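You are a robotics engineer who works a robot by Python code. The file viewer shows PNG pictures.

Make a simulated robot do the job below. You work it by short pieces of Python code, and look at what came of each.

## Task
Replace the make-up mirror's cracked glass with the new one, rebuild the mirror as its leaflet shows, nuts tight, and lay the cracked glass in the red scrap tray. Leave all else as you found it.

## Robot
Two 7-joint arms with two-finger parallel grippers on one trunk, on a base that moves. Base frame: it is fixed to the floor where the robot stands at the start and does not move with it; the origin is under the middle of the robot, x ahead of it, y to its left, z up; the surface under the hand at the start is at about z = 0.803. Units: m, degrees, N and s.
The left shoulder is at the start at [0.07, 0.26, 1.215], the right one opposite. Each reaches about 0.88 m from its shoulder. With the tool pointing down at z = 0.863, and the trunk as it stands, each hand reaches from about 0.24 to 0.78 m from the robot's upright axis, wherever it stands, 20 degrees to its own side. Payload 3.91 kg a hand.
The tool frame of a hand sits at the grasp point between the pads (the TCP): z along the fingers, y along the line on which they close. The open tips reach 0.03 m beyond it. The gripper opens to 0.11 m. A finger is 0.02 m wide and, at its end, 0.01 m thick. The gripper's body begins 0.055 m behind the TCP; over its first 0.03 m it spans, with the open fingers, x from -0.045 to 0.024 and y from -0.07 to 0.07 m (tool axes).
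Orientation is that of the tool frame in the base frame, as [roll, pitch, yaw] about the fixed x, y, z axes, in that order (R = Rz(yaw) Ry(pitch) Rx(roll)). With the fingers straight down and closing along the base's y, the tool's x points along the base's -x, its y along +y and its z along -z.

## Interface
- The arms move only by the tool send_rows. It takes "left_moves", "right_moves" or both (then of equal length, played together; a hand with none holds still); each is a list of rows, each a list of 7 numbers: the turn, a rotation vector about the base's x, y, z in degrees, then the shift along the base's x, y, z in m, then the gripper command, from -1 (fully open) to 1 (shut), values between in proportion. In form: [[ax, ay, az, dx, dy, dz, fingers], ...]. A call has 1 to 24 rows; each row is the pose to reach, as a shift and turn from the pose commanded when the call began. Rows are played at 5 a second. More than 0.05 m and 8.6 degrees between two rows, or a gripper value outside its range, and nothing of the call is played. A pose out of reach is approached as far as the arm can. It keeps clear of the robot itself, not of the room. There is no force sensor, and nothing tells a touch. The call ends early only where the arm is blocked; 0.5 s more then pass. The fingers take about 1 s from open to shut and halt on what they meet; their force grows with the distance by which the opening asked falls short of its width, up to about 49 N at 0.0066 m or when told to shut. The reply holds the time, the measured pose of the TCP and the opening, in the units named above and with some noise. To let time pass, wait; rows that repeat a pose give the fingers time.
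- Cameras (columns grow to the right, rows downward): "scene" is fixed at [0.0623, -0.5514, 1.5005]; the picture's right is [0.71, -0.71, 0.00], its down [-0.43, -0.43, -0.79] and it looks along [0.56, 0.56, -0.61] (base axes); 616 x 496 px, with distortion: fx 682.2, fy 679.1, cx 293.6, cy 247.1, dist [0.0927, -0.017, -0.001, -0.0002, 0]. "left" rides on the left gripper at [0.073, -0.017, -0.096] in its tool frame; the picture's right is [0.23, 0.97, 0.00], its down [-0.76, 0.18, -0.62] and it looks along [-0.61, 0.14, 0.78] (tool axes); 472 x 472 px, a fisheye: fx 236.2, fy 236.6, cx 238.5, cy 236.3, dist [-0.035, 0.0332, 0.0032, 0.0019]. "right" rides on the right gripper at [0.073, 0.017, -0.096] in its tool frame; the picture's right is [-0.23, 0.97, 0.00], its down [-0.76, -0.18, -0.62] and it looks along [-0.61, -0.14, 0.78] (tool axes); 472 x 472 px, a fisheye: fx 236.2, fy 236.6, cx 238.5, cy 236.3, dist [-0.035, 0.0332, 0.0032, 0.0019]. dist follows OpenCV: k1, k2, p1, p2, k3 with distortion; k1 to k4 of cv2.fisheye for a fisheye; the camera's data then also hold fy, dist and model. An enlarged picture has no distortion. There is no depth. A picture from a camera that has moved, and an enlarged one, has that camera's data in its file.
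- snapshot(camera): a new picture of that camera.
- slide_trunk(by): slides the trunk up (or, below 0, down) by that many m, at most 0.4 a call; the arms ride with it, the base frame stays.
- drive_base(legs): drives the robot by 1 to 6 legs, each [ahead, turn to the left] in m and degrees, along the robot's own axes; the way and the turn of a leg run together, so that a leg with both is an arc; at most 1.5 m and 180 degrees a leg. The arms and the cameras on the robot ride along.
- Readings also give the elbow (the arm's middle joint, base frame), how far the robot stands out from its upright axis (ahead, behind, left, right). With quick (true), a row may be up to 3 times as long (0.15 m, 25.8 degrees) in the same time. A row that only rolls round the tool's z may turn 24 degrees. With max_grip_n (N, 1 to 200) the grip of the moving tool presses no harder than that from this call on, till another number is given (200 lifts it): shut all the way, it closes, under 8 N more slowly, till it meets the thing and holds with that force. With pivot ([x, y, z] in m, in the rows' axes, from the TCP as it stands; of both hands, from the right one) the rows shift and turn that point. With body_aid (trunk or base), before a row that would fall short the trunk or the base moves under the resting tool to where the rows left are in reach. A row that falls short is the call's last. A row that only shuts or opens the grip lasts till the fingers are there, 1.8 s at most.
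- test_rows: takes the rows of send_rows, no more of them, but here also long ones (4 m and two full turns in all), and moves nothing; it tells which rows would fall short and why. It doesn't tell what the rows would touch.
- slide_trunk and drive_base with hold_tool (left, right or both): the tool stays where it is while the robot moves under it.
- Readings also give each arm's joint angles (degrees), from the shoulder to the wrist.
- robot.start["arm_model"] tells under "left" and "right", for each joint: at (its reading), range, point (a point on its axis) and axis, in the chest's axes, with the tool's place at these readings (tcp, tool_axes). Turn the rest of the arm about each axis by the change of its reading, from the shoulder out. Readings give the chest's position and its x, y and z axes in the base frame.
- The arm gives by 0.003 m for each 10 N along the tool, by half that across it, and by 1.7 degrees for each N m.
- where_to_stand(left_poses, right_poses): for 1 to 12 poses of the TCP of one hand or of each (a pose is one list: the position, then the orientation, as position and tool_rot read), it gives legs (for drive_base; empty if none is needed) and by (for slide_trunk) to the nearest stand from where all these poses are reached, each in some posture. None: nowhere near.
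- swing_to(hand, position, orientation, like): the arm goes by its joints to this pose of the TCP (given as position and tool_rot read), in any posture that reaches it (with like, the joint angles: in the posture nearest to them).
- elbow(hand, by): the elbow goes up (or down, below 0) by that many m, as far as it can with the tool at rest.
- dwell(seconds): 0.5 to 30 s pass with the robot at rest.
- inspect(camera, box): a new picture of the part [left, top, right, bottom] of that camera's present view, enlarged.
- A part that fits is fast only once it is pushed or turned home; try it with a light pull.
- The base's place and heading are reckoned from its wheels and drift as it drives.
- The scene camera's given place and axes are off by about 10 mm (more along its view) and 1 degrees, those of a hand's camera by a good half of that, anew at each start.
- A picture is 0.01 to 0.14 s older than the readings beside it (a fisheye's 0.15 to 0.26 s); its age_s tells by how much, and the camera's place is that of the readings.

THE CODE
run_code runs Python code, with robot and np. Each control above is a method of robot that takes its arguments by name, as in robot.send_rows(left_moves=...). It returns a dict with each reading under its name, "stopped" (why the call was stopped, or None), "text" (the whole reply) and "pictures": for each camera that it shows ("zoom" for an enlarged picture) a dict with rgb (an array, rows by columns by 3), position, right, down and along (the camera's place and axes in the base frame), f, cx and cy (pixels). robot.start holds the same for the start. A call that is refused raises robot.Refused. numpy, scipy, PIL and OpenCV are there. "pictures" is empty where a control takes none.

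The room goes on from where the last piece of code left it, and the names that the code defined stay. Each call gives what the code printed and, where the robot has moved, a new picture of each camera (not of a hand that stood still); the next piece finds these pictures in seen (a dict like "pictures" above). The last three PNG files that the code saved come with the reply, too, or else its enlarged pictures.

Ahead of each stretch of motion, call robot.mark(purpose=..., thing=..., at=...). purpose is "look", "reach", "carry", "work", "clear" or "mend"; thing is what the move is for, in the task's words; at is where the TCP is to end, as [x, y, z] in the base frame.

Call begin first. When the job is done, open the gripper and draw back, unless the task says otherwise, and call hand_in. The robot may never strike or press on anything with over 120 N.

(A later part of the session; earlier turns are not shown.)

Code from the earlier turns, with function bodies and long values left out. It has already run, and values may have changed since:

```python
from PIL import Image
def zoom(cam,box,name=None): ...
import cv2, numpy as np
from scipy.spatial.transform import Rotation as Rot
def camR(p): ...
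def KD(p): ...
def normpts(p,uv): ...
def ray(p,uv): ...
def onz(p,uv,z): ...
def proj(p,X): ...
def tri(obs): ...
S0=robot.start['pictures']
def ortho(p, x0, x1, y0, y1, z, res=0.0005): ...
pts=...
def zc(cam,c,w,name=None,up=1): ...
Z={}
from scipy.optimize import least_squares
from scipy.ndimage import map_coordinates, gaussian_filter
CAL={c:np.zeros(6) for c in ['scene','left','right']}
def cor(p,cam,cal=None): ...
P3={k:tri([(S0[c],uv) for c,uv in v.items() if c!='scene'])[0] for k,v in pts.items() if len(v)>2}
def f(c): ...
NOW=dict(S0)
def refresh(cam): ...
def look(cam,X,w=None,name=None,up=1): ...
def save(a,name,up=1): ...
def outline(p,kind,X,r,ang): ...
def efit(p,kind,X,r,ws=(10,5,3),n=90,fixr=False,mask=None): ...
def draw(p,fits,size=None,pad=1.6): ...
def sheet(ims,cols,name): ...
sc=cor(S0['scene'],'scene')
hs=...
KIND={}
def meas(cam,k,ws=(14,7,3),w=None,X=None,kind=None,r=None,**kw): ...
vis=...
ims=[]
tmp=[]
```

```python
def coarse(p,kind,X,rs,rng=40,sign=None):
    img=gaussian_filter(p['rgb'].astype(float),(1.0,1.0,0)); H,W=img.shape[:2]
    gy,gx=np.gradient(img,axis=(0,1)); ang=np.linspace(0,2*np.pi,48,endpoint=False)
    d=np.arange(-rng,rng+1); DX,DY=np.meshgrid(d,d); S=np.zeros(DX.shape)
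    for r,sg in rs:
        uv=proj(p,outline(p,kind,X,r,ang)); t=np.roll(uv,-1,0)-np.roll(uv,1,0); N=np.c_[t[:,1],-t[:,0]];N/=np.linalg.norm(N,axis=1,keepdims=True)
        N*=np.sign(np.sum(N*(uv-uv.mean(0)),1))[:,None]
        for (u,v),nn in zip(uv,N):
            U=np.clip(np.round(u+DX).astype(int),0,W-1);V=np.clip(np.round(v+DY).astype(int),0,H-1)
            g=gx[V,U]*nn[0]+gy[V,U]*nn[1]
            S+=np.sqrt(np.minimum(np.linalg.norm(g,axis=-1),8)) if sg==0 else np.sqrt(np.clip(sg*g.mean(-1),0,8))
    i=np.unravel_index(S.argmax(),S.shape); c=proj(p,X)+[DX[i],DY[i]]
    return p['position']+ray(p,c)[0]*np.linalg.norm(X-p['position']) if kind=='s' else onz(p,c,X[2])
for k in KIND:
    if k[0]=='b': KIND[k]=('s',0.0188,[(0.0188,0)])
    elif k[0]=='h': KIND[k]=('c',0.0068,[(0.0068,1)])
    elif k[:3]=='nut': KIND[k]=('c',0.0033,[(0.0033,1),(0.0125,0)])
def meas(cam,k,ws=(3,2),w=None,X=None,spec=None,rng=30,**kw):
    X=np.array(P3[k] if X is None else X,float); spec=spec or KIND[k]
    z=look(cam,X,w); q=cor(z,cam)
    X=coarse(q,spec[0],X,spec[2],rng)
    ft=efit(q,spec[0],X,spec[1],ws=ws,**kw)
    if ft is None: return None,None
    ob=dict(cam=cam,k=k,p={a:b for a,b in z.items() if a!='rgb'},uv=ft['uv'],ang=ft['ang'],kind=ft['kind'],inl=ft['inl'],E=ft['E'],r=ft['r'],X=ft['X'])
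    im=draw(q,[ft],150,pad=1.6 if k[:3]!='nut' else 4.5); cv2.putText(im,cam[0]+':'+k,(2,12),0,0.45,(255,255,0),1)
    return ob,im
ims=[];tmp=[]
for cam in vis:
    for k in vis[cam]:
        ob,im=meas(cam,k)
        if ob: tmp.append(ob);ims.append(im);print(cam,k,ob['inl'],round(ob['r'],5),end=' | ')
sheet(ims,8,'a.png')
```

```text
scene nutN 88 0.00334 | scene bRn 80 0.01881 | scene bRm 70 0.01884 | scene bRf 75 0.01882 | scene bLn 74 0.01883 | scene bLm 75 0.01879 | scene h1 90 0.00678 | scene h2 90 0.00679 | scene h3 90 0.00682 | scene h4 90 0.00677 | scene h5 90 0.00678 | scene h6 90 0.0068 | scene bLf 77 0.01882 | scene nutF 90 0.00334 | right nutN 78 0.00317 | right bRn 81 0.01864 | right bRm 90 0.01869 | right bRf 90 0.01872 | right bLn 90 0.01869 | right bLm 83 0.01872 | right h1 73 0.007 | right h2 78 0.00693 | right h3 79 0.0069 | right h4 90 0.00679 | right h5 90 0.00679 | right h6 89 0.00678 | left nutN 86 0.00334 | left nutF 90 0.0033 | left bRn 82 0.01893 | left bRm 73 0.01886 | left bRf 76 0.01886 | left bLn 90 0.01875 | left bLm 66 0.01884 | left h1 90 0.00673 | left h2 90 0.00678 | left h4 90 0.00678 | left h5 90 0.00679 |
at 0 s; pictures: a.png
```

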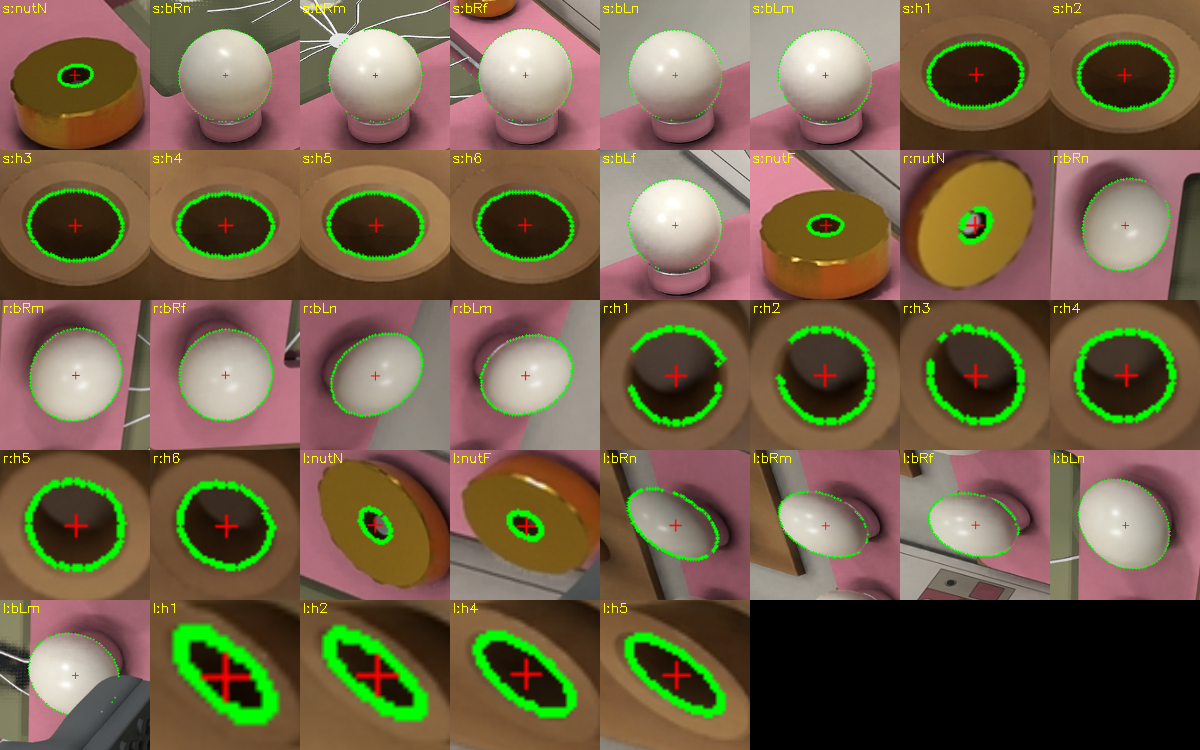

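```python
for ob in tmp: ob['shot']=ob['cam']+'0'
OBS=list(tmp)
def bundle(verbose=True):
    ks=sorted({o['k'] for o in OBS}); shots=sorted({o['shot'] for o in OBS if o['cam']!='scene'}); cams=['scene','left','right']
    def un(x):
        cal={c:x[6*i:6*i+6] for i,c in enumerate(cams)}; n=18
        sh={s:x[n+6*i:n+6*i+6] for i,s in enumerate(shots)}; n+=6*len(shots)
        P={k:x[n+3*i:n+3*i+3] for i,k in enumerate(ks)}
        return cal,sh,P
    for o in OBS:
        if 'n' not in o:
            n=np.r_[normpts(o['p'],o['uv'])[0],1]; o['n']=n/np.linalg.norm(n); o['R']=camR(o['p']); o['o']=np.array(o['p']['position'])
    def res(x,det=False):
        cal,sh,P=un(x); r=[]; cache={}
        for o in OBS:
            key=o['shot']
            if key not in cache:
                c=cal[o['cam']]+sh.get(o['shot'],0); cache[key]=(Rot.from_rotvec(c[:3]).as_matrix(),c[3:])
            dR,dt=cache[key]
            v=dR.T@(o['R'].T@(P[o['k']]-o['o'])-dt)
            r.append((v-o['n']*(v@o['n']))/o.get('sig',0.00015))
        if det: return r
        for c in cams:
            s=1 if c=='scene' else .55
            r+= [cal[c][:3]/(0.012*s),cal[c][3:]/(0.008*s)]
        for s in shots: r+=[sh[s][:3]/SHOTSIG[0],sh[s][3:]/SHOTSIG[1]]
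        for g in ['b','h','nut']:
            zs=np.array([P[k][2] for k in ks if k.startswith(g) and len(k)<=4])
            if len(zs): r.append((zs-zs.mean())/0.0001)
        for k in ks: r.append((P[k]-P3[k])/0.1)
        for fn in EXTRA: r.append(np.atleast_1d(fn(cal,P)))
        return np.concatenate(r)
    x0=np.concatenate([CAL[c] for c in cams]+[np.zeros(6)]*len(shots)+[P3[k] for k in ks])
    o=least_squares(res,x0,x_scale=1e-3,loss='soft_l1',f_scale=3)
    cal,sh,P=un(o.x); CAL.update(cal); P3.update(P)
    cov=np.linalg.inv(o.jac.T@o.jac); sd=un(np.sqrt(np.diag(cov)))
    if verbose:
        for c in cams: print(c,np.degrees(cal[c][:3]).round(2),(cal[c][3:]*1e3).round(1),'sd',np.degrees(sd[0][c][:3]).round(2),(sd[0][c][3:]*1e3).round(1))
        for k in ks: print(k,P[k],(sd[2][k]*1e3).round(1))
        rr=res(o.x,True); e=[np.linalg.norm(a)*ob.get('sig',0.00015)*1e3 for a,ob in zip(rr,OBS)]
        print('rms mm',np.sqrt(np.mean(np.square(e))),[(ob['shot'],ob['k'],round(a,2)) for a,ob in zip(e,OBS) if a>0.4])
        print('shots',{s:(np.degrees(np.linalg.norm(sh[s][:3])).round(2),(np.linalg.norm(sh[s][3:])*1e3).round(1)) for s in shots})
    return sh
SHOTSIG=[0.0015,0.0005]; EXTRA=[]
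bundle()
for i in range(5):
    r=robot.snapshot(camera='right'); print(r['pictures']['right']['position'],r['pictures']['right']['along'],r.get('right_position'),r.get('time_s'))
print(r['text'])
```

```text
scene [-0.75  1.05  0.35] [6.7 6.1 4.8] sd [0.09 0.22 0.17] [4.8 3.9 6.6]
left [0.04 0.45 0.64] [ 0.3  0.1 -0.4] sd [0.13 0.2  0.22] [3.7 3.2 3.3]
right [ 0.21 -0.1  -0.49] [ 0.8  0.2 -2.4] sd [0.2  0.19 0.22] [3.1 3.1 3. ]
bLf [0.656  0.2181 0.8582] [4.1 3.4 4.5]
bLm [0.5911 0.2283 0.8582] [3.7 3.3 4.5]
bLn [0.526  0.2382 0.8582] [3.4 3.3 4.5]
bRf [0.6313 0.0567 0.8582] [3.9 3.2 4.5]
bRm [0.5662 0.0667 0.8582] [3.6 3.1 4.5]
bRn [0.5011 0.0767 0.8582] [3.3 3.  4.5]
h1 [ 0.5399 -0.0382  0.8231] [3.5 3.2 4.8]
h2 [ 0.5311 -0.0953  0.8231] [3.5 3.4 4.8]
h3 [ 0.5224 -0.1524  0.8231] [3.6 3.7 4.8]
h4 [ 0.5991 -0.0473  0.8231] [3.8 3.3 4.8]
h5 [ 0.5903 -0.1044  0.8231] [3.8 3.5 4.8]
h6 [ 0.5815 -0.1616  0.8231] [3.8 3.8 4.8]
nutF [0.679  0.132  0.8425] [4.2 3.3 4.6]
nutN [0.4781 0.1629 0.8425] [3.2 3.1 4.6]
rms mm 0.06755113166326922 []
shots {'left0': (np.float64(0.04), np.float64(0.0)), 'right0': (np.float64(0.03), np.float64(0.0))}
[ 0.3835 -0.0092  1.269 ] [ 0.6079 -0.141  -0.7815] None None
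[ 0.3835 -0.0092  1.269 ] [ 0.6079 -0.141  -0.7815] None None
[ 0.3835 -0.0092  1.269 ] [ 0.6079 -0.141  -0.7815] None None
[ 0.3835 -0.0092  1.269 ] [ 0.6079 -0.141  -0.7815] None None
[ 0.3835 -0.0092  1.269 ] [ 0.6079 -0.141  -0.7815] None None
taken
at 0 s; pictures: none, as the robot has not moved
```

```python
def poseR(r,h): return Rot.from_euler('xyz',r[h+'_tool_rot'],degrees=True).as_matrix()
LAST=robot.start
def tool2base(h,v,r=None):
    r=r or LAST
    return np.array(r[h+'_position'])+np.asarray(v)@poseR(r,h).T
F={}
F['s+']=look('scene',tool2base('right',[0,0.058,0.015]),60)
F['s-']=look('scene',tool2base('right',[0,-0.058,0.015]),60)
F['r+']=look('right',tool2base('right',[0,0.058,0.015]),70)
F['r-']=look('right',tool2base('right',[0,-0.058,0.015]),70)
F['l+']=look('left',tool2base('left',[0,0.058,0.015]),70)
F['l-']=look('left',tool2base('left',[0,-0.058,0.015]),70)
def bright(a,g=0.55): return (255*(a/255.)**g).astype(np.uint8)
def fing(z,h,r=None,w=0.055):
    im=bright(z['rgb']).copy(); q=cor(z,z['cam'])
    for s in (1,-1):
        for x in (-.01,.01):
            for y in (w,w+0.01):
                u=proj(q,tool2base(h,[x,s*y,0.03],r)); cv2.circle(im,tuple(int(round(a)) for a in u),2,(255,0,0) if y==w else (0,0,255),-1)
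    return im
sheet([fing(F['s+'],'right'),fing(F['s-'],'right')],2,'a.png')
sheet([fing(F['r-'],'right'),fing(F['r+'],'right')],2,'b.png')
sheet([fing(F['l-'],'left'),fing(F['l+'],'left')],2,'c.png')
```

```text
at 0 s; pictures: a.png, b.png, c.png
```

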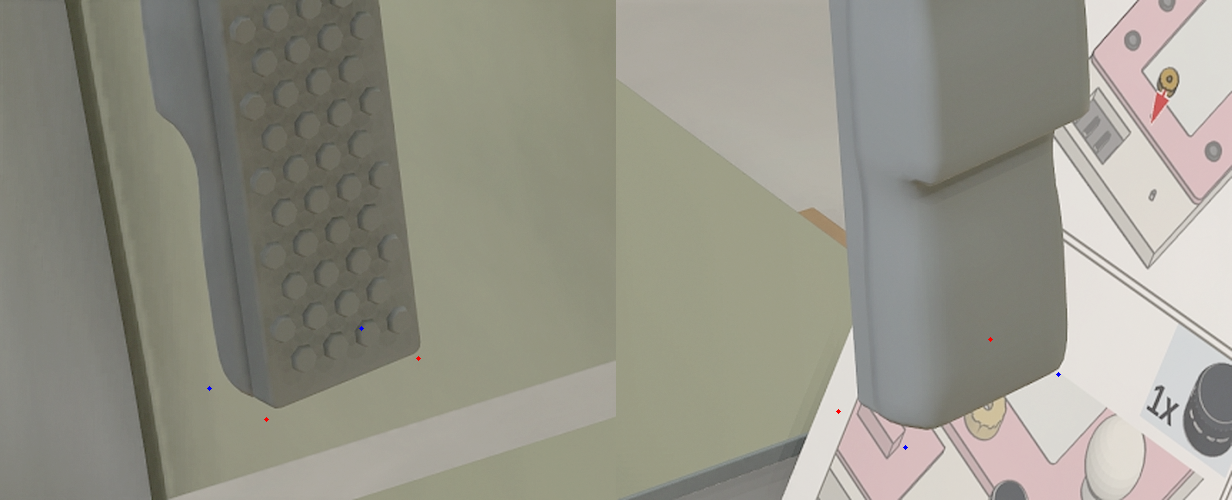

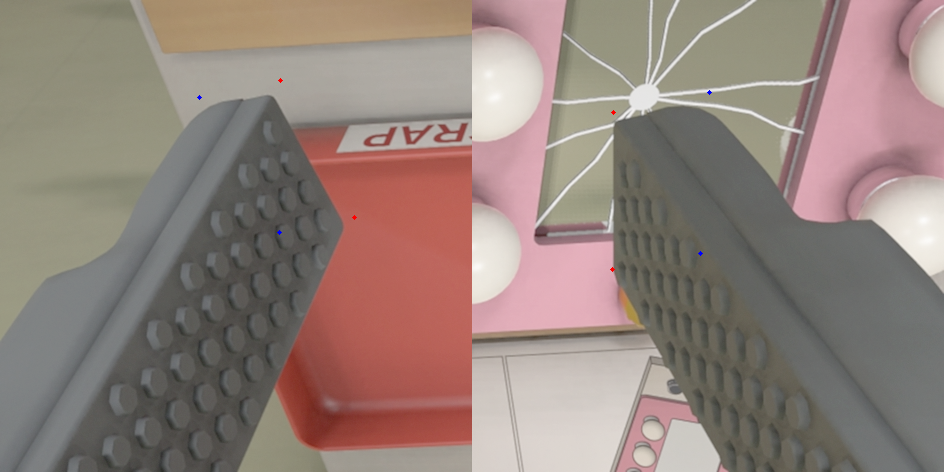

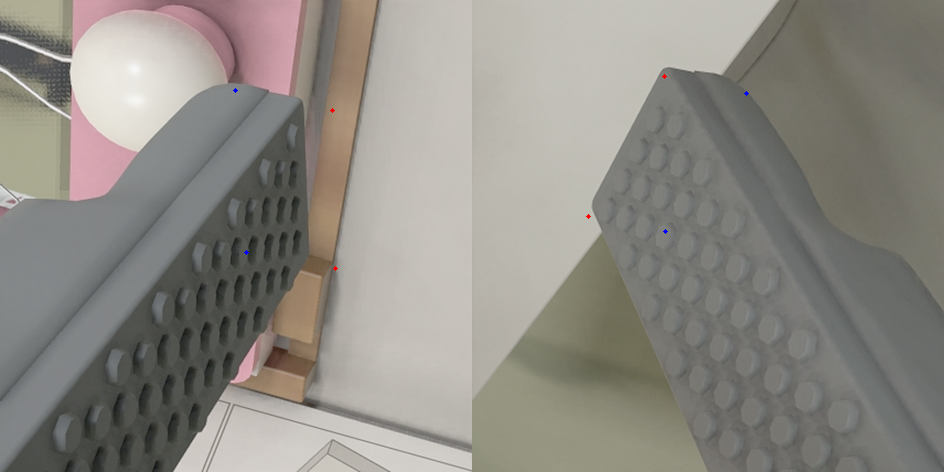

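```python
FO=[('s+','right',(1,1),(277,407)),('s+','right',(-1,1),(419,350)),
('r-','right',(1,-1),(272,96)),('r-','right',(-1,-1),(343,226)),('r+','right',(1,1),(144,121)),('r+','right',(-1,1),(142,272)),
('l-','left',(1,-1),(302,97)),('l-','left',(-1,-1),(308,258)),('l+','left',(1,1),(194,68)),('l+','left',(-1,1),(120,206))]
FOp=[]
for key,h,s,uv in FO:
    z=F[key]; n=np.r_[normpts(z,uv)[0],1]
    FOp.append((z['cam'],camR(z),np.array(z['position']),n/np.linalg.norm(n),np.array(robot.start[h+'_position']),poseR(robot.start,h),np.array(s)))
def fingres(cal,P,det=False):
    g=P['fing']; r=[]
    for cam,R,o,n,t,Rt,s in FOp:
        X=t+Rt@np.array([s[0]*g[0],s[1]*g[1],g[2]]); c=cal[cam]
        v=Rot.from_rotvec(c[:3]).as_matrix().T@(R.T@(X-o)-c[3:])
        r.append((v-n*(v@n))/(0.0007 if cam=='scene' else 0.0003))
    r.append((g-[0.0093,0.0555,0.030])/[0.001,0.0006,0.0007])
    return np.concatenate(r)
P3['fing']=np.array([0.0093,0.0555,0.03]); EXTRA=[fingres]
import inspect as _i
def bundle(verbose=True):
    ks=sorted({o['k'] for o in OBS})+['fing']; shots=sorted({o['shot'] for o in OBS if o['cam']!='scene'}); cams=['scene','left','right']
    def un(x):
        cal={c:x[6*i:6*i+6] for i,c in enumerate(cams)}; n=18
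        sh={s:x[n+6*i:n+6*i+6] for i,s in enumerate(shots)}; n+=6*len(shots)
        P={k:x[n+3*i:n+3*i+3] for i,k in enumerate(ks)}
        return cal,sh,P
    for o in OBS:
        if 'n' not in o:
            n=np.r_[normpts(o['p'],o['uv'])[0],1]; o['n']=n/np.linalg.norm(n); o['R']=camR(o['p']); o['o']=np.array(o['p']['position'])
    N=np.array([o['n'] for o in OBS]);RR=np.array([o['R'] for o in OBS]);OO=np.array([o['o'] for o in OBS]);SG=np.array([o.get('sig',0.00015) for o in OBS])
    def res(x,det=False):
        cal,sh,P=un(x)
        C=np.array([cal[o['cam']]+sh.get(o['shot'],0) for o in OBS]); X=np.array([P[o['k']] for o in OBS])
        v=Rot.from_rotvec(C[:,:3]).inv().apply(np.einsum('nji,nj->ni',RR,X-OO)-C[:,3:])
        e=v-N*np.sum(v*N,1,keepdims=True)
        if det: return e
        r=[(e/SG[:,None]).ravel()]
        for c in cams:
            s=1 if c=='scene' else .55
            r+= [cal[c][:3]/(0.012*s),cal[c][3:]/(0.008*s)]
        for s in shots: r+=[sh[s][:3]/SHOTSIG[0],sh[s][3:]/SHOTSIG[1]]
        for g in ['b','h','nut']:
            zs=np.array([P[k][2] for k in ks if k.startswith(g) and len(k)<=4])
            if len(zs): r.append((zs-zs.mean())/0.0001)
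        for k in ks: r.append((P[k]-P3[k])/0.1)
        for fn in EXTRA: r.append(np.atleast_1d(fn(cal,P)))
        return np.concatenate(r)
    x0=np.concatenate([CAL[c] for c in cams]+[np.zeros(6)]*len(shots)+[P3[k] for k in ks])
    o=least_squares(res,x0,x_scale=1e-3,loss='soft_l1',f_scale=3)
    cal,sh,P=un(o.x); CAL.update(cal); P3.update(P)
    cov=np.linalg.inv(o.jac.T@o.jac); sd=un(np.sqrt(np.diag(cov)))
    if verbose:
        for c in cams: print(c,np.degrees(cal[c][:3]).round(2),(cal[c][3:]*1e3).round(1),'sd',np.degrees(sd[0][c][:3]).round(2),(sd[0][c][3:]*1e3).round(1))
        for k in ks: print(k,P[k],(sd[2][k]*1e3).round(1))
        e=np.linalg.norm(res(o.x,True),axis=1)*1e3
        print('rms mm',np.sqrt(np.mean(np.square(e))).round(3),[(ob['shot'],ob['k'],float(round(a,2))) for a,ob in zip(e,OBS) if a>0.4])
        print('shots',{s:(float(np.degrees(np.linalg.norm(sh[s][:3])).round(2)),float((np.linalg.norm(sh[s][3:])*1e3).round(1))) for s in shots})
    return sh
bundle(); print(fingres(CAL,P3).round(1))
th=np.degrees(np.arctan2(*(P3['bRf']+P3['bLf']-P3['bRn']-P3['bLn'])[[1,0]])); C0=np.mean([P3[k] for k in P3 if k[0]=='b'],0); print(th,C0)
```

```text
scene [-0.75  1.29  0.52] [2.4 7.4 3.5] sd [0.08 0.11 0.08] [1.5 1.3 2.6]
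left [0.06 0.26 0.86] [2.1 1.  1.9] sd [0.13 0.11 0.1 ] [0.4 0.6 1.1]
right [ 0.24 -0.26 -0.28] [ 1.7 -0.8 -2.4] sd [0.16 0.13 0.09] [0.4 0.6 1.1]
bLf [0.6571 0.2186 0.8564] [1.1 0.7 1.3]
bLm [0.5921 0.2292 0.8564] [0.9 0.5 1.3]
bLn [0.5268 0.2394 0.8564] [0.8 0.5 1.3]
bRf [0.6315 0.057  0.8565] [1.  0.6 1.3]
bRm [0.5663 0.0673 0.8565] [0.9 0.6 1.3]
bRn [0.5011 0.0777 0.8564] [0.8 0.5 1.3]
h1 [ 0.5394 -0.0377  0.8213] [0.9 0.7 1.4]
h2 [ 0.5302 -0.0949  0.8213] [1.  0.8 1.4]
h3 [ 0.5213 -0.1521  0.8213] [1.  1.  1.4]
h4 [ 0.5986 -0.0471  0.8213] [1.  0.8 1.4]
h5 [ 0.5895 -0.1044  0.8213] [1.1 0.9 1.4]
h6 [ 0.5804 -0.1616  0.8213] [1.1 1.  1.4]
nutF [0.6797 0.1322 0.8407] [1.1 0.7 1.4]
nutN [0.4785 0.1643 0.8407] [0.8 0.5 1.4]
fing [0.0096 0.0558 0.03  ] [0.1 0.4 0.7]
rms mm 0.07 []
shots {'left0': (0.04, 0.2), 'right0': (0.02, 0.1)}
[-0.6  0.2 -0.1 -0.1 -0.2 -0.  -0.3 -0.2 -0.2  0.3  0.2  0.1 -0.3 -0.1  0.1  0.2  0.2 -0.1  0.   0.7  0.2  0.2 -0.6 -0.  -0.2 -0.   0.1 -0.   0.1
  0.   0.3  0.5 -0.1]
-9.039108499386202 [0.5791 0.1482 0.8564]
at 0 s; pictures: none, as the robot has not moved
```

```python
TH=np.radians(th); RM=Rot.from_euler('z',TH).as_matrix(); OM=np.array([C0[0],C0[1],0])
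def m2b(u): return OM+np.asarray(u,float)@RM.T
def b2m(X): return (np.asarray(X,float)-OM)@RM
def orthom(p,u0,u1,v0,v1,z,res=0.0005,grid=0.02):
    us=np.arange(u1,u0,-res); vs=np.arange(v1,v0,-res)
    U,V=np.meshgrid(us,vs,indexing='ij')
    uv=proj(p,m2b(np.c_[U.ravel(),V.ravel(),np.full(U.size,z)])).reshape(U.shape+(2,)).astype(np.float32)
    im=cv2.remap(p['rgb'],uv[...,0],uv[...,1],cv2.INTER_CUBIC)
    if grid:
        o=im.copy()
        for u in np.arange(np.ceil(u0/grid),u1/grid)*grid:
            y=int(round((u1-u)/res)); cv2.line(o,(0,y),(im.shape[1],y),(0,255,255),1); cv2.putText(im,'%d'%round(u*1e3),(0,y-2),0,0.35,(0,0,255),1);cv2.putText(o,'%d'%round(u*1e3),(0,y-2),0,0.35,(0,0,255),1)
        for v in np.arange(np.ceil(v0/grid),v1/grid)*grid:
            x=int(round((v1-v)/res)); cv2.line(o,(x,0),(x,im.shape[0]),(0,255,255),1); cv2.putText(im,'%d'%round(v*1e3),(x+1,10),0,0.35,(0,0,255),1);cv2.putText(o,'%d'%round(v*1e3),(x+1,10),0,0.35,(0,0,255),1)
        im=cv2.addWeighted(im,.75,o,.25,0)
    return im
for k in P3: print(k,b2m(P3[k]))
save(orthom(cor(S0['scene'],'scene'),-0.26,0.42,-0.5,0.42,0.803,0.001,0.05),'a.png')
G={}
G['l_rest']=look('left',[0.55,0.42,0.82],170,'b.png',2)
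G['r_rest']=look('right',[0.62,0.42,0.82],150,'c.png',2)
```

```text
nutN [-0.1019  0.      0.8407]
knob [-0.1558 -0.0648  0.8399]
bRn [-0.066  -0.0819  0.8564]
bRm [ 0.     -0.0819  0.8565]
bRf [ 0.066  -0.0819  0.8565]
bLn [-0.066   0.0819  0.8564]
bLm [0.     0.082  0.8564]
crack [ 0.0247 -0.0159  0.8286]
h1 [-0.0101 -0.1899  0.8213]
h2 [-0.0101 -0.2478  0.8213]
h3 [-0.01   -0.3057  0.8213]
h4 [ 0.0499 -0.1899  0.8213]
h5 [ 0.0499 -0.2478  0.8213]
h6 [ 0.0499 -0.3057  0.8213]
bLf [0.0659 0.0818 0.8564]
nutF [ 0.1018 -0.      0.8407]
fing [-0.5479 -0.1808  0.03  ]
at 0 s; pictures: a.png, b.png, c.png
```

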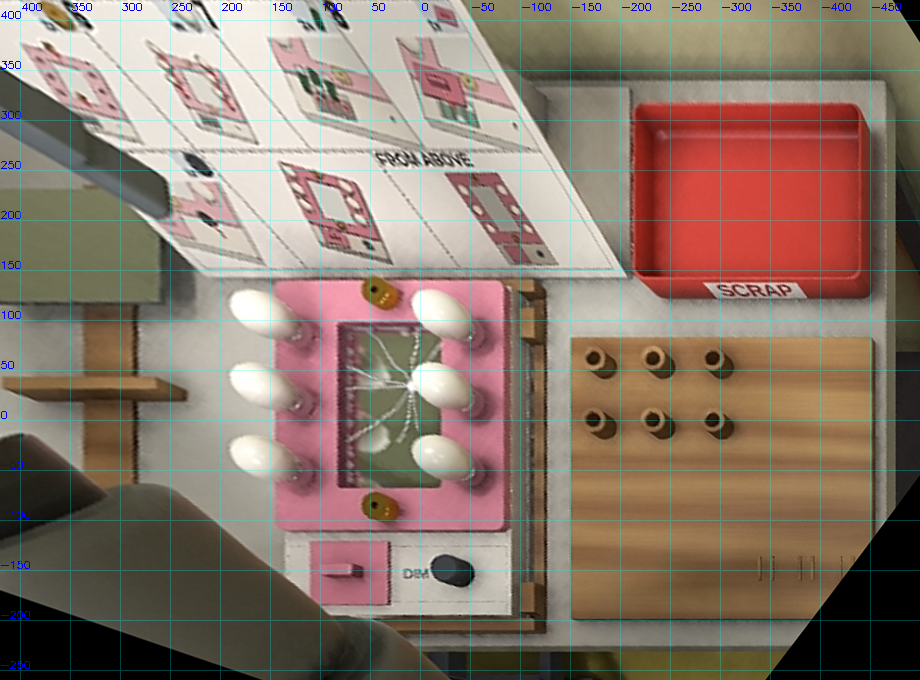

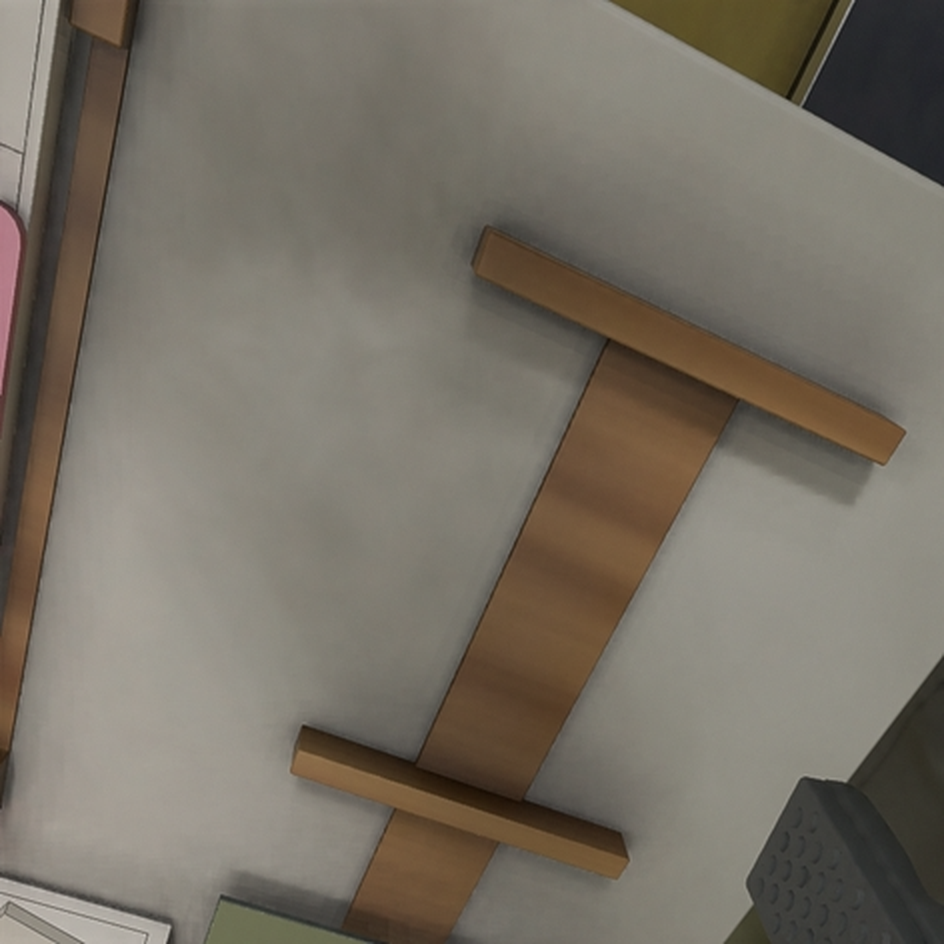

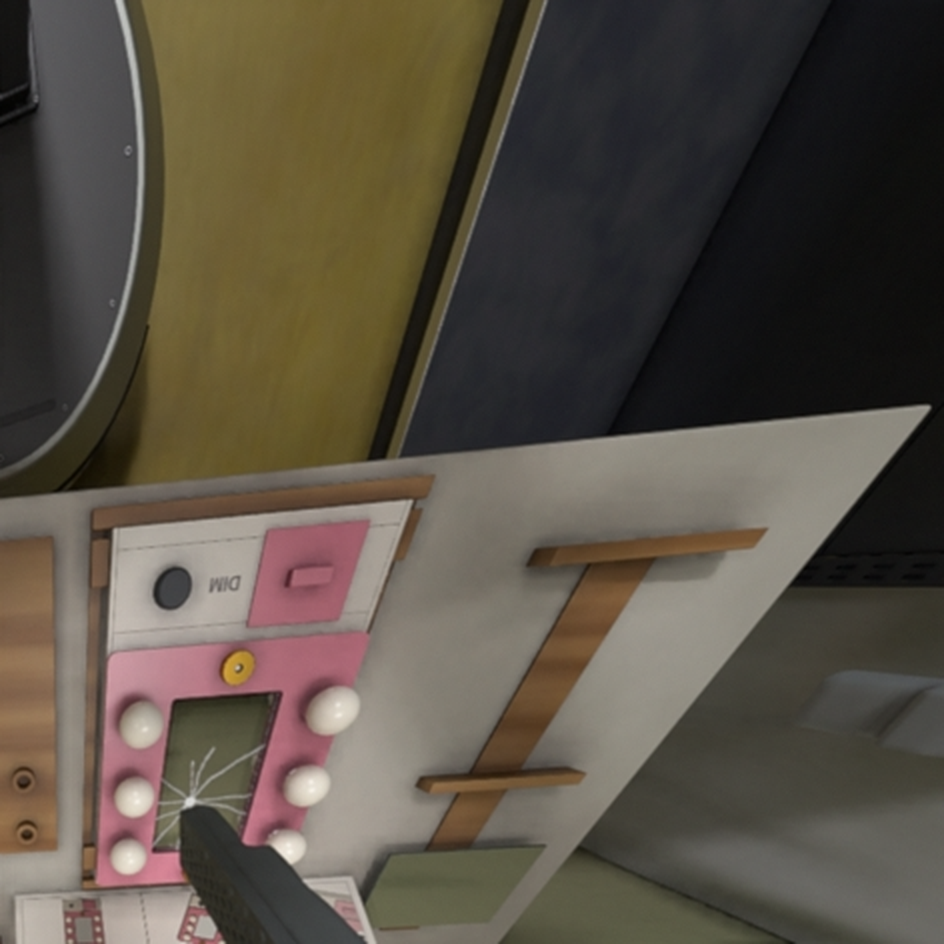

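```python
G['s_gl']=look('scene',m2b([0.13,0.32,0.83]),110,'a.png',1.5)
G['l_gl']=look('left',m2b([0.13,0.32,0.83]),110,'b.png',2)
G['r_gl']=look('right',m2b([0.13,0.32,0.83]),80,'c.png',2)
```

```text
at 0 s; pictures: a.png, b.png, c.png
```

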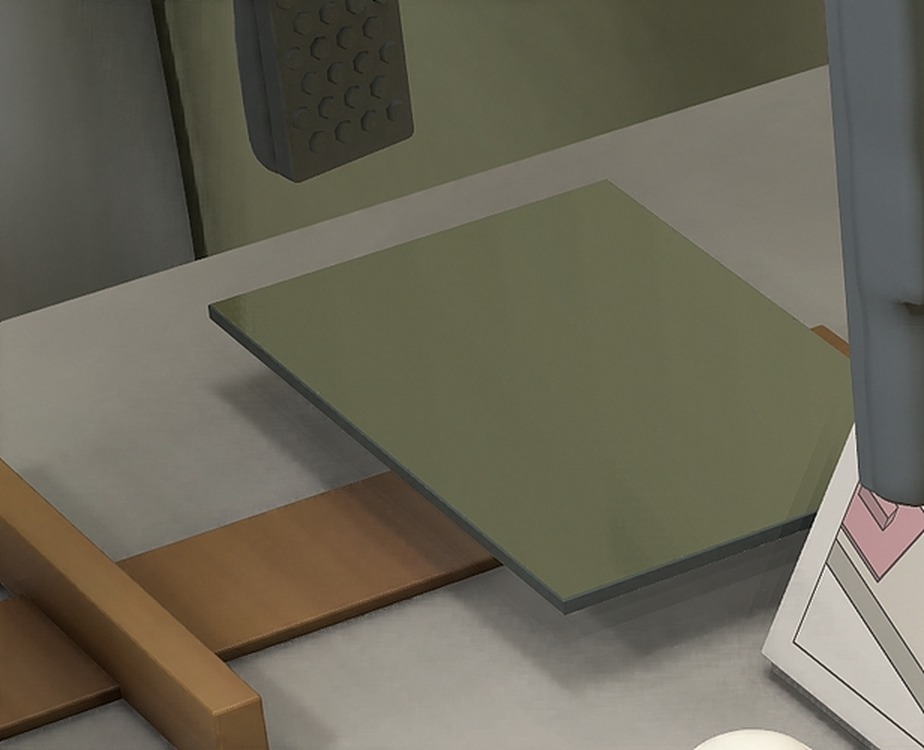

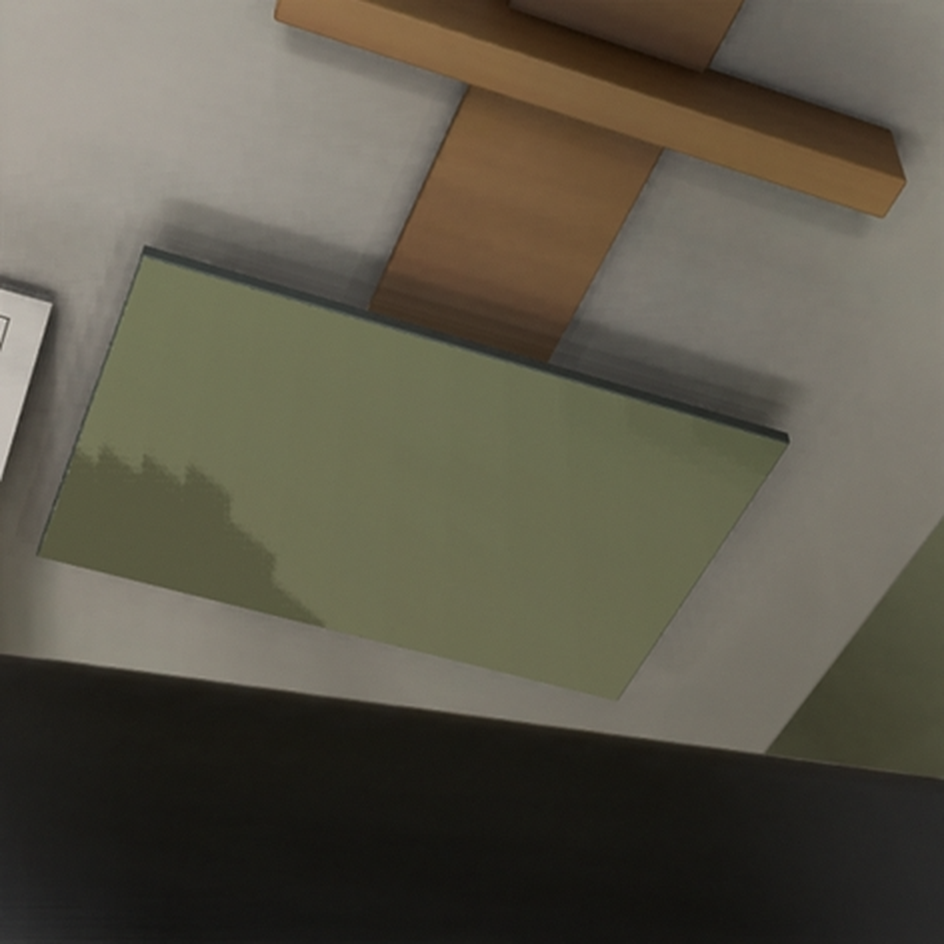

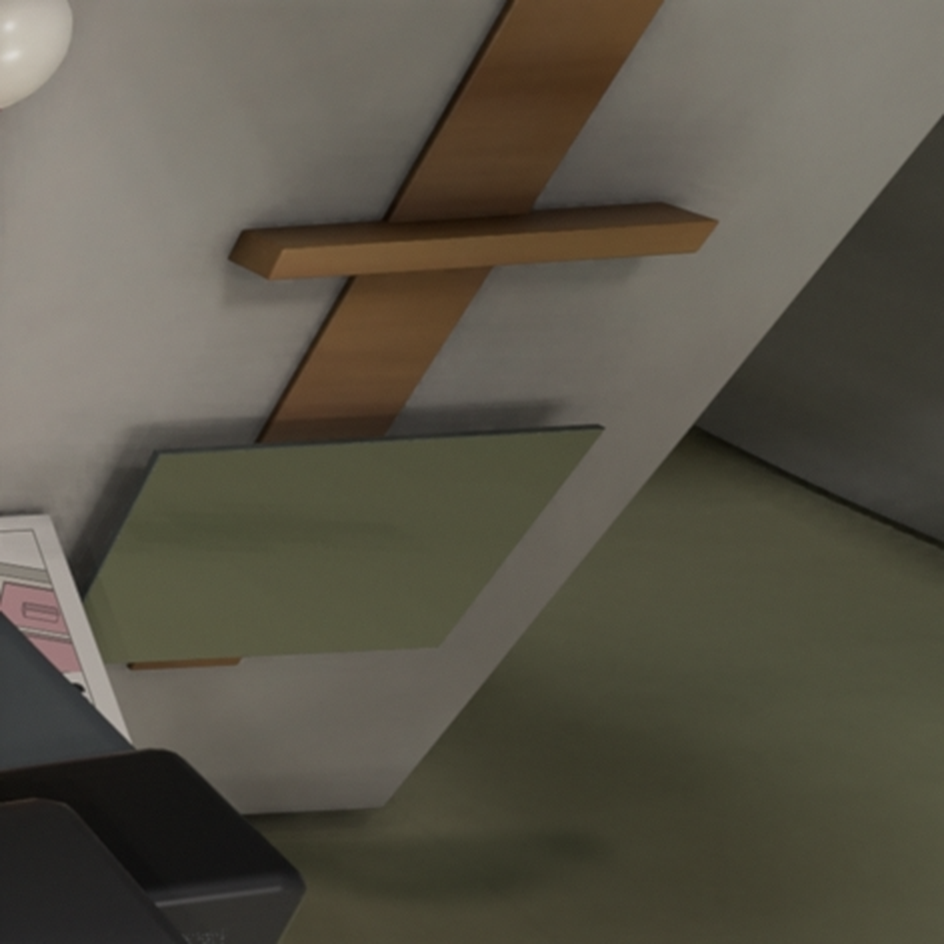

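```python
def U(z,uv,up): return (cor(z,z['cam']),(np.array(uv,float)+0.5)/up-0.5)
def T(*a):
    X,e=tri(a); return b2m(X),e
s,l,r_=G['s_gl'],G['l_gl'],G['r_gl']
print('gl near-right',T(U(s,(565,601),1.5),U(l,(144,253),2),U(r_,(159,455),2)))
print('gl near-left',T(U(s,(209,305),1.5),U(l,(790,443),2),U(r_,(604,429),2)))
print('gl far-left',T(U(s,(607,179),1.5),U(l,(619,699),2),U(r_,(440,646),2)))
X,e=T(U(s,(565,601),1.5),U(l,(144,253),2),U(r_,(159,455),2)); zg=X[2]
print('gl far-right',b2m(onz(*U(l,(39,553),2),zg)))
print('gl bottom near-right',T(U(s,(565,614),1.5),U(l,(145,245),2)))
print('bar top far right',T(U(s,(259,698),1.5),U(l,(276,20),2),U(r_,(272,281),2)))
lr,rr=G['l_rest'],G['r_rest']
zb=T(U(s,(259,698),1.5),U(l,(276,20),2),U(r_,(272,281),2))[0][2]
for uv in [(291,772),(297,748),(629,857),(619,879),(473,270),(489,234),(906,432),(884,464)]: print(b2m(onz(*U(lr,uv,2),zb)))
print('leaflet bottom left',T(U(s,(763,654),1.5),U(l,(52,302),2),U(r_,(50,516),2)))
print('bar bottom',T(U(l,(890,128),2),U(r_,(664,203),2)))
sc=cor(S0['scene'],'scene')
print('leaflet bottom right',b2m(onz(sc,(353,285),0.804)))
for uv in [(268,14),(444,102)]:
    d=b2m(sc['position']+ray(sc,uv)[0])-b2m(sc['position']); o=b2m(sc['position'])
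    for v in (0.215,-0.207): print(uv,o+d*(v-o[1])/d[1])
# frame
s1,s2,r1,l1=[dict(Z[k],cam=c) for k,c in [('s1','scene'),('s2','scene'),('r1','right'),('l1','left')]]
print('window near right top',T(U(s1,(485,400),1.5),U(r1,(276,422),1.5),U(l1,(406,402),1.5)))
print('window near left top',T(U(s1,(213,108),1.5),U(r1,(626,396),1.5)))
print('frame near right top',T(U(s1,(442,693),1.5),U(r1,(77,276),1.5),U(l1,(144,153),1.5)))
print('lid corner',T(U(s1,(60,370),1.5),U(r1,(513,190),1.5),U(l1,(584,296),1.5)))
```

```text
gl near-right (array([0.1019, 0.2254, 0.8255]), [0.0002, 0.0005, 0.0007])
gl near-left (array([0.1016, 0.3947, 0.8258]), [0.0005, 0.0003, 0.0008])
gl far-left (array([0.2107, 0.3952, 0.8257]), [0.0006, 0.0006, 0.0011])
gl far-right [0.2098 0.2254 0.8255]
gl bottom near-right (array([0.1014, 0.2251, 0.8223]), [0.0, 0.0])
bar top far right (array([0.0318, 0.2358, 0.8222]), [0.001, 0.0003, 0.0012])
[0.0311 0.2351 0.8222]
[0.0198 0.2341 0.8222]
[0.0189 0.3829 0.8222]
[0.0309 0.3846 0.8222]
[-0.1536  0.234   0.8222]
[-0.1635  0.2348  0.8222]
[-0.1642  0.3838  0.8222]
[-0.1534  0.3834  0.8222]
leaflet bottom left (array([0.1414, 0.2095, 0.8057]), [0.0007, 0.0007, 0.0013])
bar bottom (array([0.0191, 0.3821, 0.8042]), [0.0008, 0.0008])
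leaflet bottom right [ 0.1459 -0.2119  0.804 ]
(268, 14) [0.2972 0.215  1.0616]
(268, 14) [ 0.0002 -0.207   1.2453]
(444, 102) [0.8118 0.215  0.7407]
(444, 102) [ 0.2954 -0.207   1.0612]
window near right top (array([-0.0783, -0.049 ,  0.8287]), [0.0004, 0.0002, 0.0005])
window near left top (array([-0.0783,  0.049 ,  0.8286]), [0.0001, 0.0001])
frame near right top (array([-0.1179, -0.1079,  0.8292]), [0.0008, 0.0008, 0.0012])
lid corner (array([-0.129 ,  0.0061,  0.8239]), [0.0004, 0.0004, 0.0006])
at 0 s; pictures: none, as the robot has not moved
```

```python
def lineedge(p,A,B,w=5,n=40,t0=0.08,t1=0.92,pick=None):
    # edge pixels near projected segment A-B (base coords)
    img=gaussian_filter(p['rgb'].astype(float),(0.6,0.6,0)); H,W=img.shape[:2]
    t=np.linspace(t0,t1,n); uv=proj(p,np.outer(1-t,A)+np.outer(t,B)); d=np.gradient(uv,axis=0); N=np.c_[d[:,1],-d[:,0]];N/=np.linalg.norm(N,axis=1,keepdims=True)
    s=np.arange(-w,w+.01,0.2); Q=uv[:,None]+N[:,None]*s[None,:,None]
    prof=np.stack([map_coordinates(img[...,c],[Q[...,1],Q[...,0]],order=3,mode='nearest') for c in range(3)],-1)
    g=np.linalg.norm(np.gradient(prof,axis=1),axis=2); j=g.argmax(1)
    E=Q[np.arange(n),j]; ok=(j>0)&(j<len(s)-1)&(E[:,0]>2)&(E[:,0]<W-3)&(E[:,1]>2)&(E[:,1]<H-3)
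    return E[ok]
def strip(p,A,B,half=0.006,res=0.00005,n=60):
    # rectified strip across segment (mirror coords), averaged along
    A=np.array(A,float);B=np.array(B,float);d=(B-A)/np.linalg.norm(B-A);nn=np.array([-d[1],d[0],0])
    s=np.arange(-half,half,res);t=np.linspace(0,1,n)
    X=(np.outer(1-t,A)+np.outer(t,B))[:,None]+s[None,:,None]*nn
    uv=proj(p,m2b(X.reshape(-1,3))).reshape(n,len(s),2).astype(np.float32)
    return cv2.remap(p['rgb'],uv[...,0],uv[...,1],cv2.INTER_CUBIC),s
def edges(p,A,B,half=0.006,thr=0.25):
    im,s=strip(p,A,B,half); pr=gaussian_filter(im.astype(float).mean(0),(2,0)); g=np.linalg.norm(np.gradient(pr,axis=0),axis=1)
    from scipy.signal import find_peaks
    pk,_=find_peaks(g,height=g.max()*thr,prominence=g.max()*thr/2)
    A=np.array(A,float);B=np.array(B,float);d=(B-A)/np.linalg.norm(B-A);nn=np.array([-d[1],d[0],0]);ax=int(abs(nn[1])>abs(nn[0]))
    return [(float(round(1e3*(((A+B)/2+s[i]*nn)[ax]),2)),float(round(g[i],1))) for i in pk]
for nm in ['s_gl','l_gl','r_gl']:
    p=cor(G[nm],G[nm]['cam']); z=0.8256
    print(nm)
    print(' near',edges(p,[0.102,0.24,z],[0.102,0.27,z]),edges(p,[0.102,0.35,z],[0.102,0.38,z]))
    print(' far',edges(p,[0.210,0.29,z],[0.210,0.32,z]),edges(p,[0.210,0.35,z],[0.210,0.38,z]))
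    print(' right',edges(p,[0.11,0.225,z],[0.15,0.225,z]))
    print(' left',edges(p,[0.12,0.395,z],[0.19,0.395,z]))
```

```text
s_gl
 near [(101.9, 3.0), (101.05, 4.3), (98.7, 2.4), (98.25, 1.4)] [(101.8, 5.1), (98.5, 14.2)]
 far [(215.0, 0.8), (214.4, 3.3), (210.95, 3.2), (210.35, 1.1)] [(210.85, 5.0), (210.25, 1.3)]
 right [(220.15, 2.7), (225.05, 4.0), (226.35, 1.9)]
 left [(394.95, 3.4)]
l_gl
 near [(101.5, 2.9), (98.8, 2.2)] [(101.65, 3.1), (98.65, 2.1)]
 far [(211.15, 1.8)] [(211.05, 1.2)]
 right [(224.55, 5.1), (225.3, 4.8)]
 left [(393.75, 1.6), (394.6, 2.7)]
r_gl
 near [(101.75, 1.3), (99.8, 0.4)] [(101.85, 1.9), (99.65, 1.6)]
 far [(215.8, 0.7), (211.5, 0.5)] [(212.0, 0.7)]
 right [(226.1, 1.6)]
 left [(396.4, 1.0)]
at 0 s; pictures: none, as the robot has not moved
```

```python
a=robot.inspect(camera='scene',box=[0,250,310,496])['pictures']['zoom']; save(bright(a['rgb'],0.7),'a.png',1.5)
a=robot.inspect(camera='scene',box=[316,290,616,496])['pictures']['zoom']; save(bright(a['rgb'],0.6),'b.png',1.5)
save(np.hstack([bright(S0['right']['rgb'],0.7),bright(S0['left']['rgb'],0.7)]),'c.png',1.7)
def P6(u,yaw=0): 
    return [float(x) for x in m2b(u)]+[180,0,float(180+th+yaw)]
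L=[P6([0.156,0.31,0.845],90),P6([0.156,0.31,0.92],90),P6([0,0,0.845]),P6([0.102,0,0.86]),P6([-0.102,0,0.86]),P6([0.066,0.082,0.87]),P6([-0.066,0.39,0.85]),P6([0.05,-0.19,0.86])]
R_=[P6([0.066,-0.082,0.87]),P6([0,0,0.845]),P6([0.22,-0.325,0.84]),P6([0.22,-0.325,0.92]),P6([-0.01,-0.306,0.86])]
print(robot.where_to_stand(left_poses=L,right_poses=R_)['text'])
print(robot.where_to_stand(left_poses=L+[P6([0.22,-0.325,0.84]),P6([-0.01,-0.306,0.86])])['text'])
```

```text
legs: [[0.0, 26.6], [0.3354, 0.0], [0.0, -41.6]]
by: 0.2
legs: [[0.0, 18.4], [0.2372, 0.0], [0.0, -78.4]]
by: 0.2
at 0 s; pictures: scene, a.png, b.png, c.png
```

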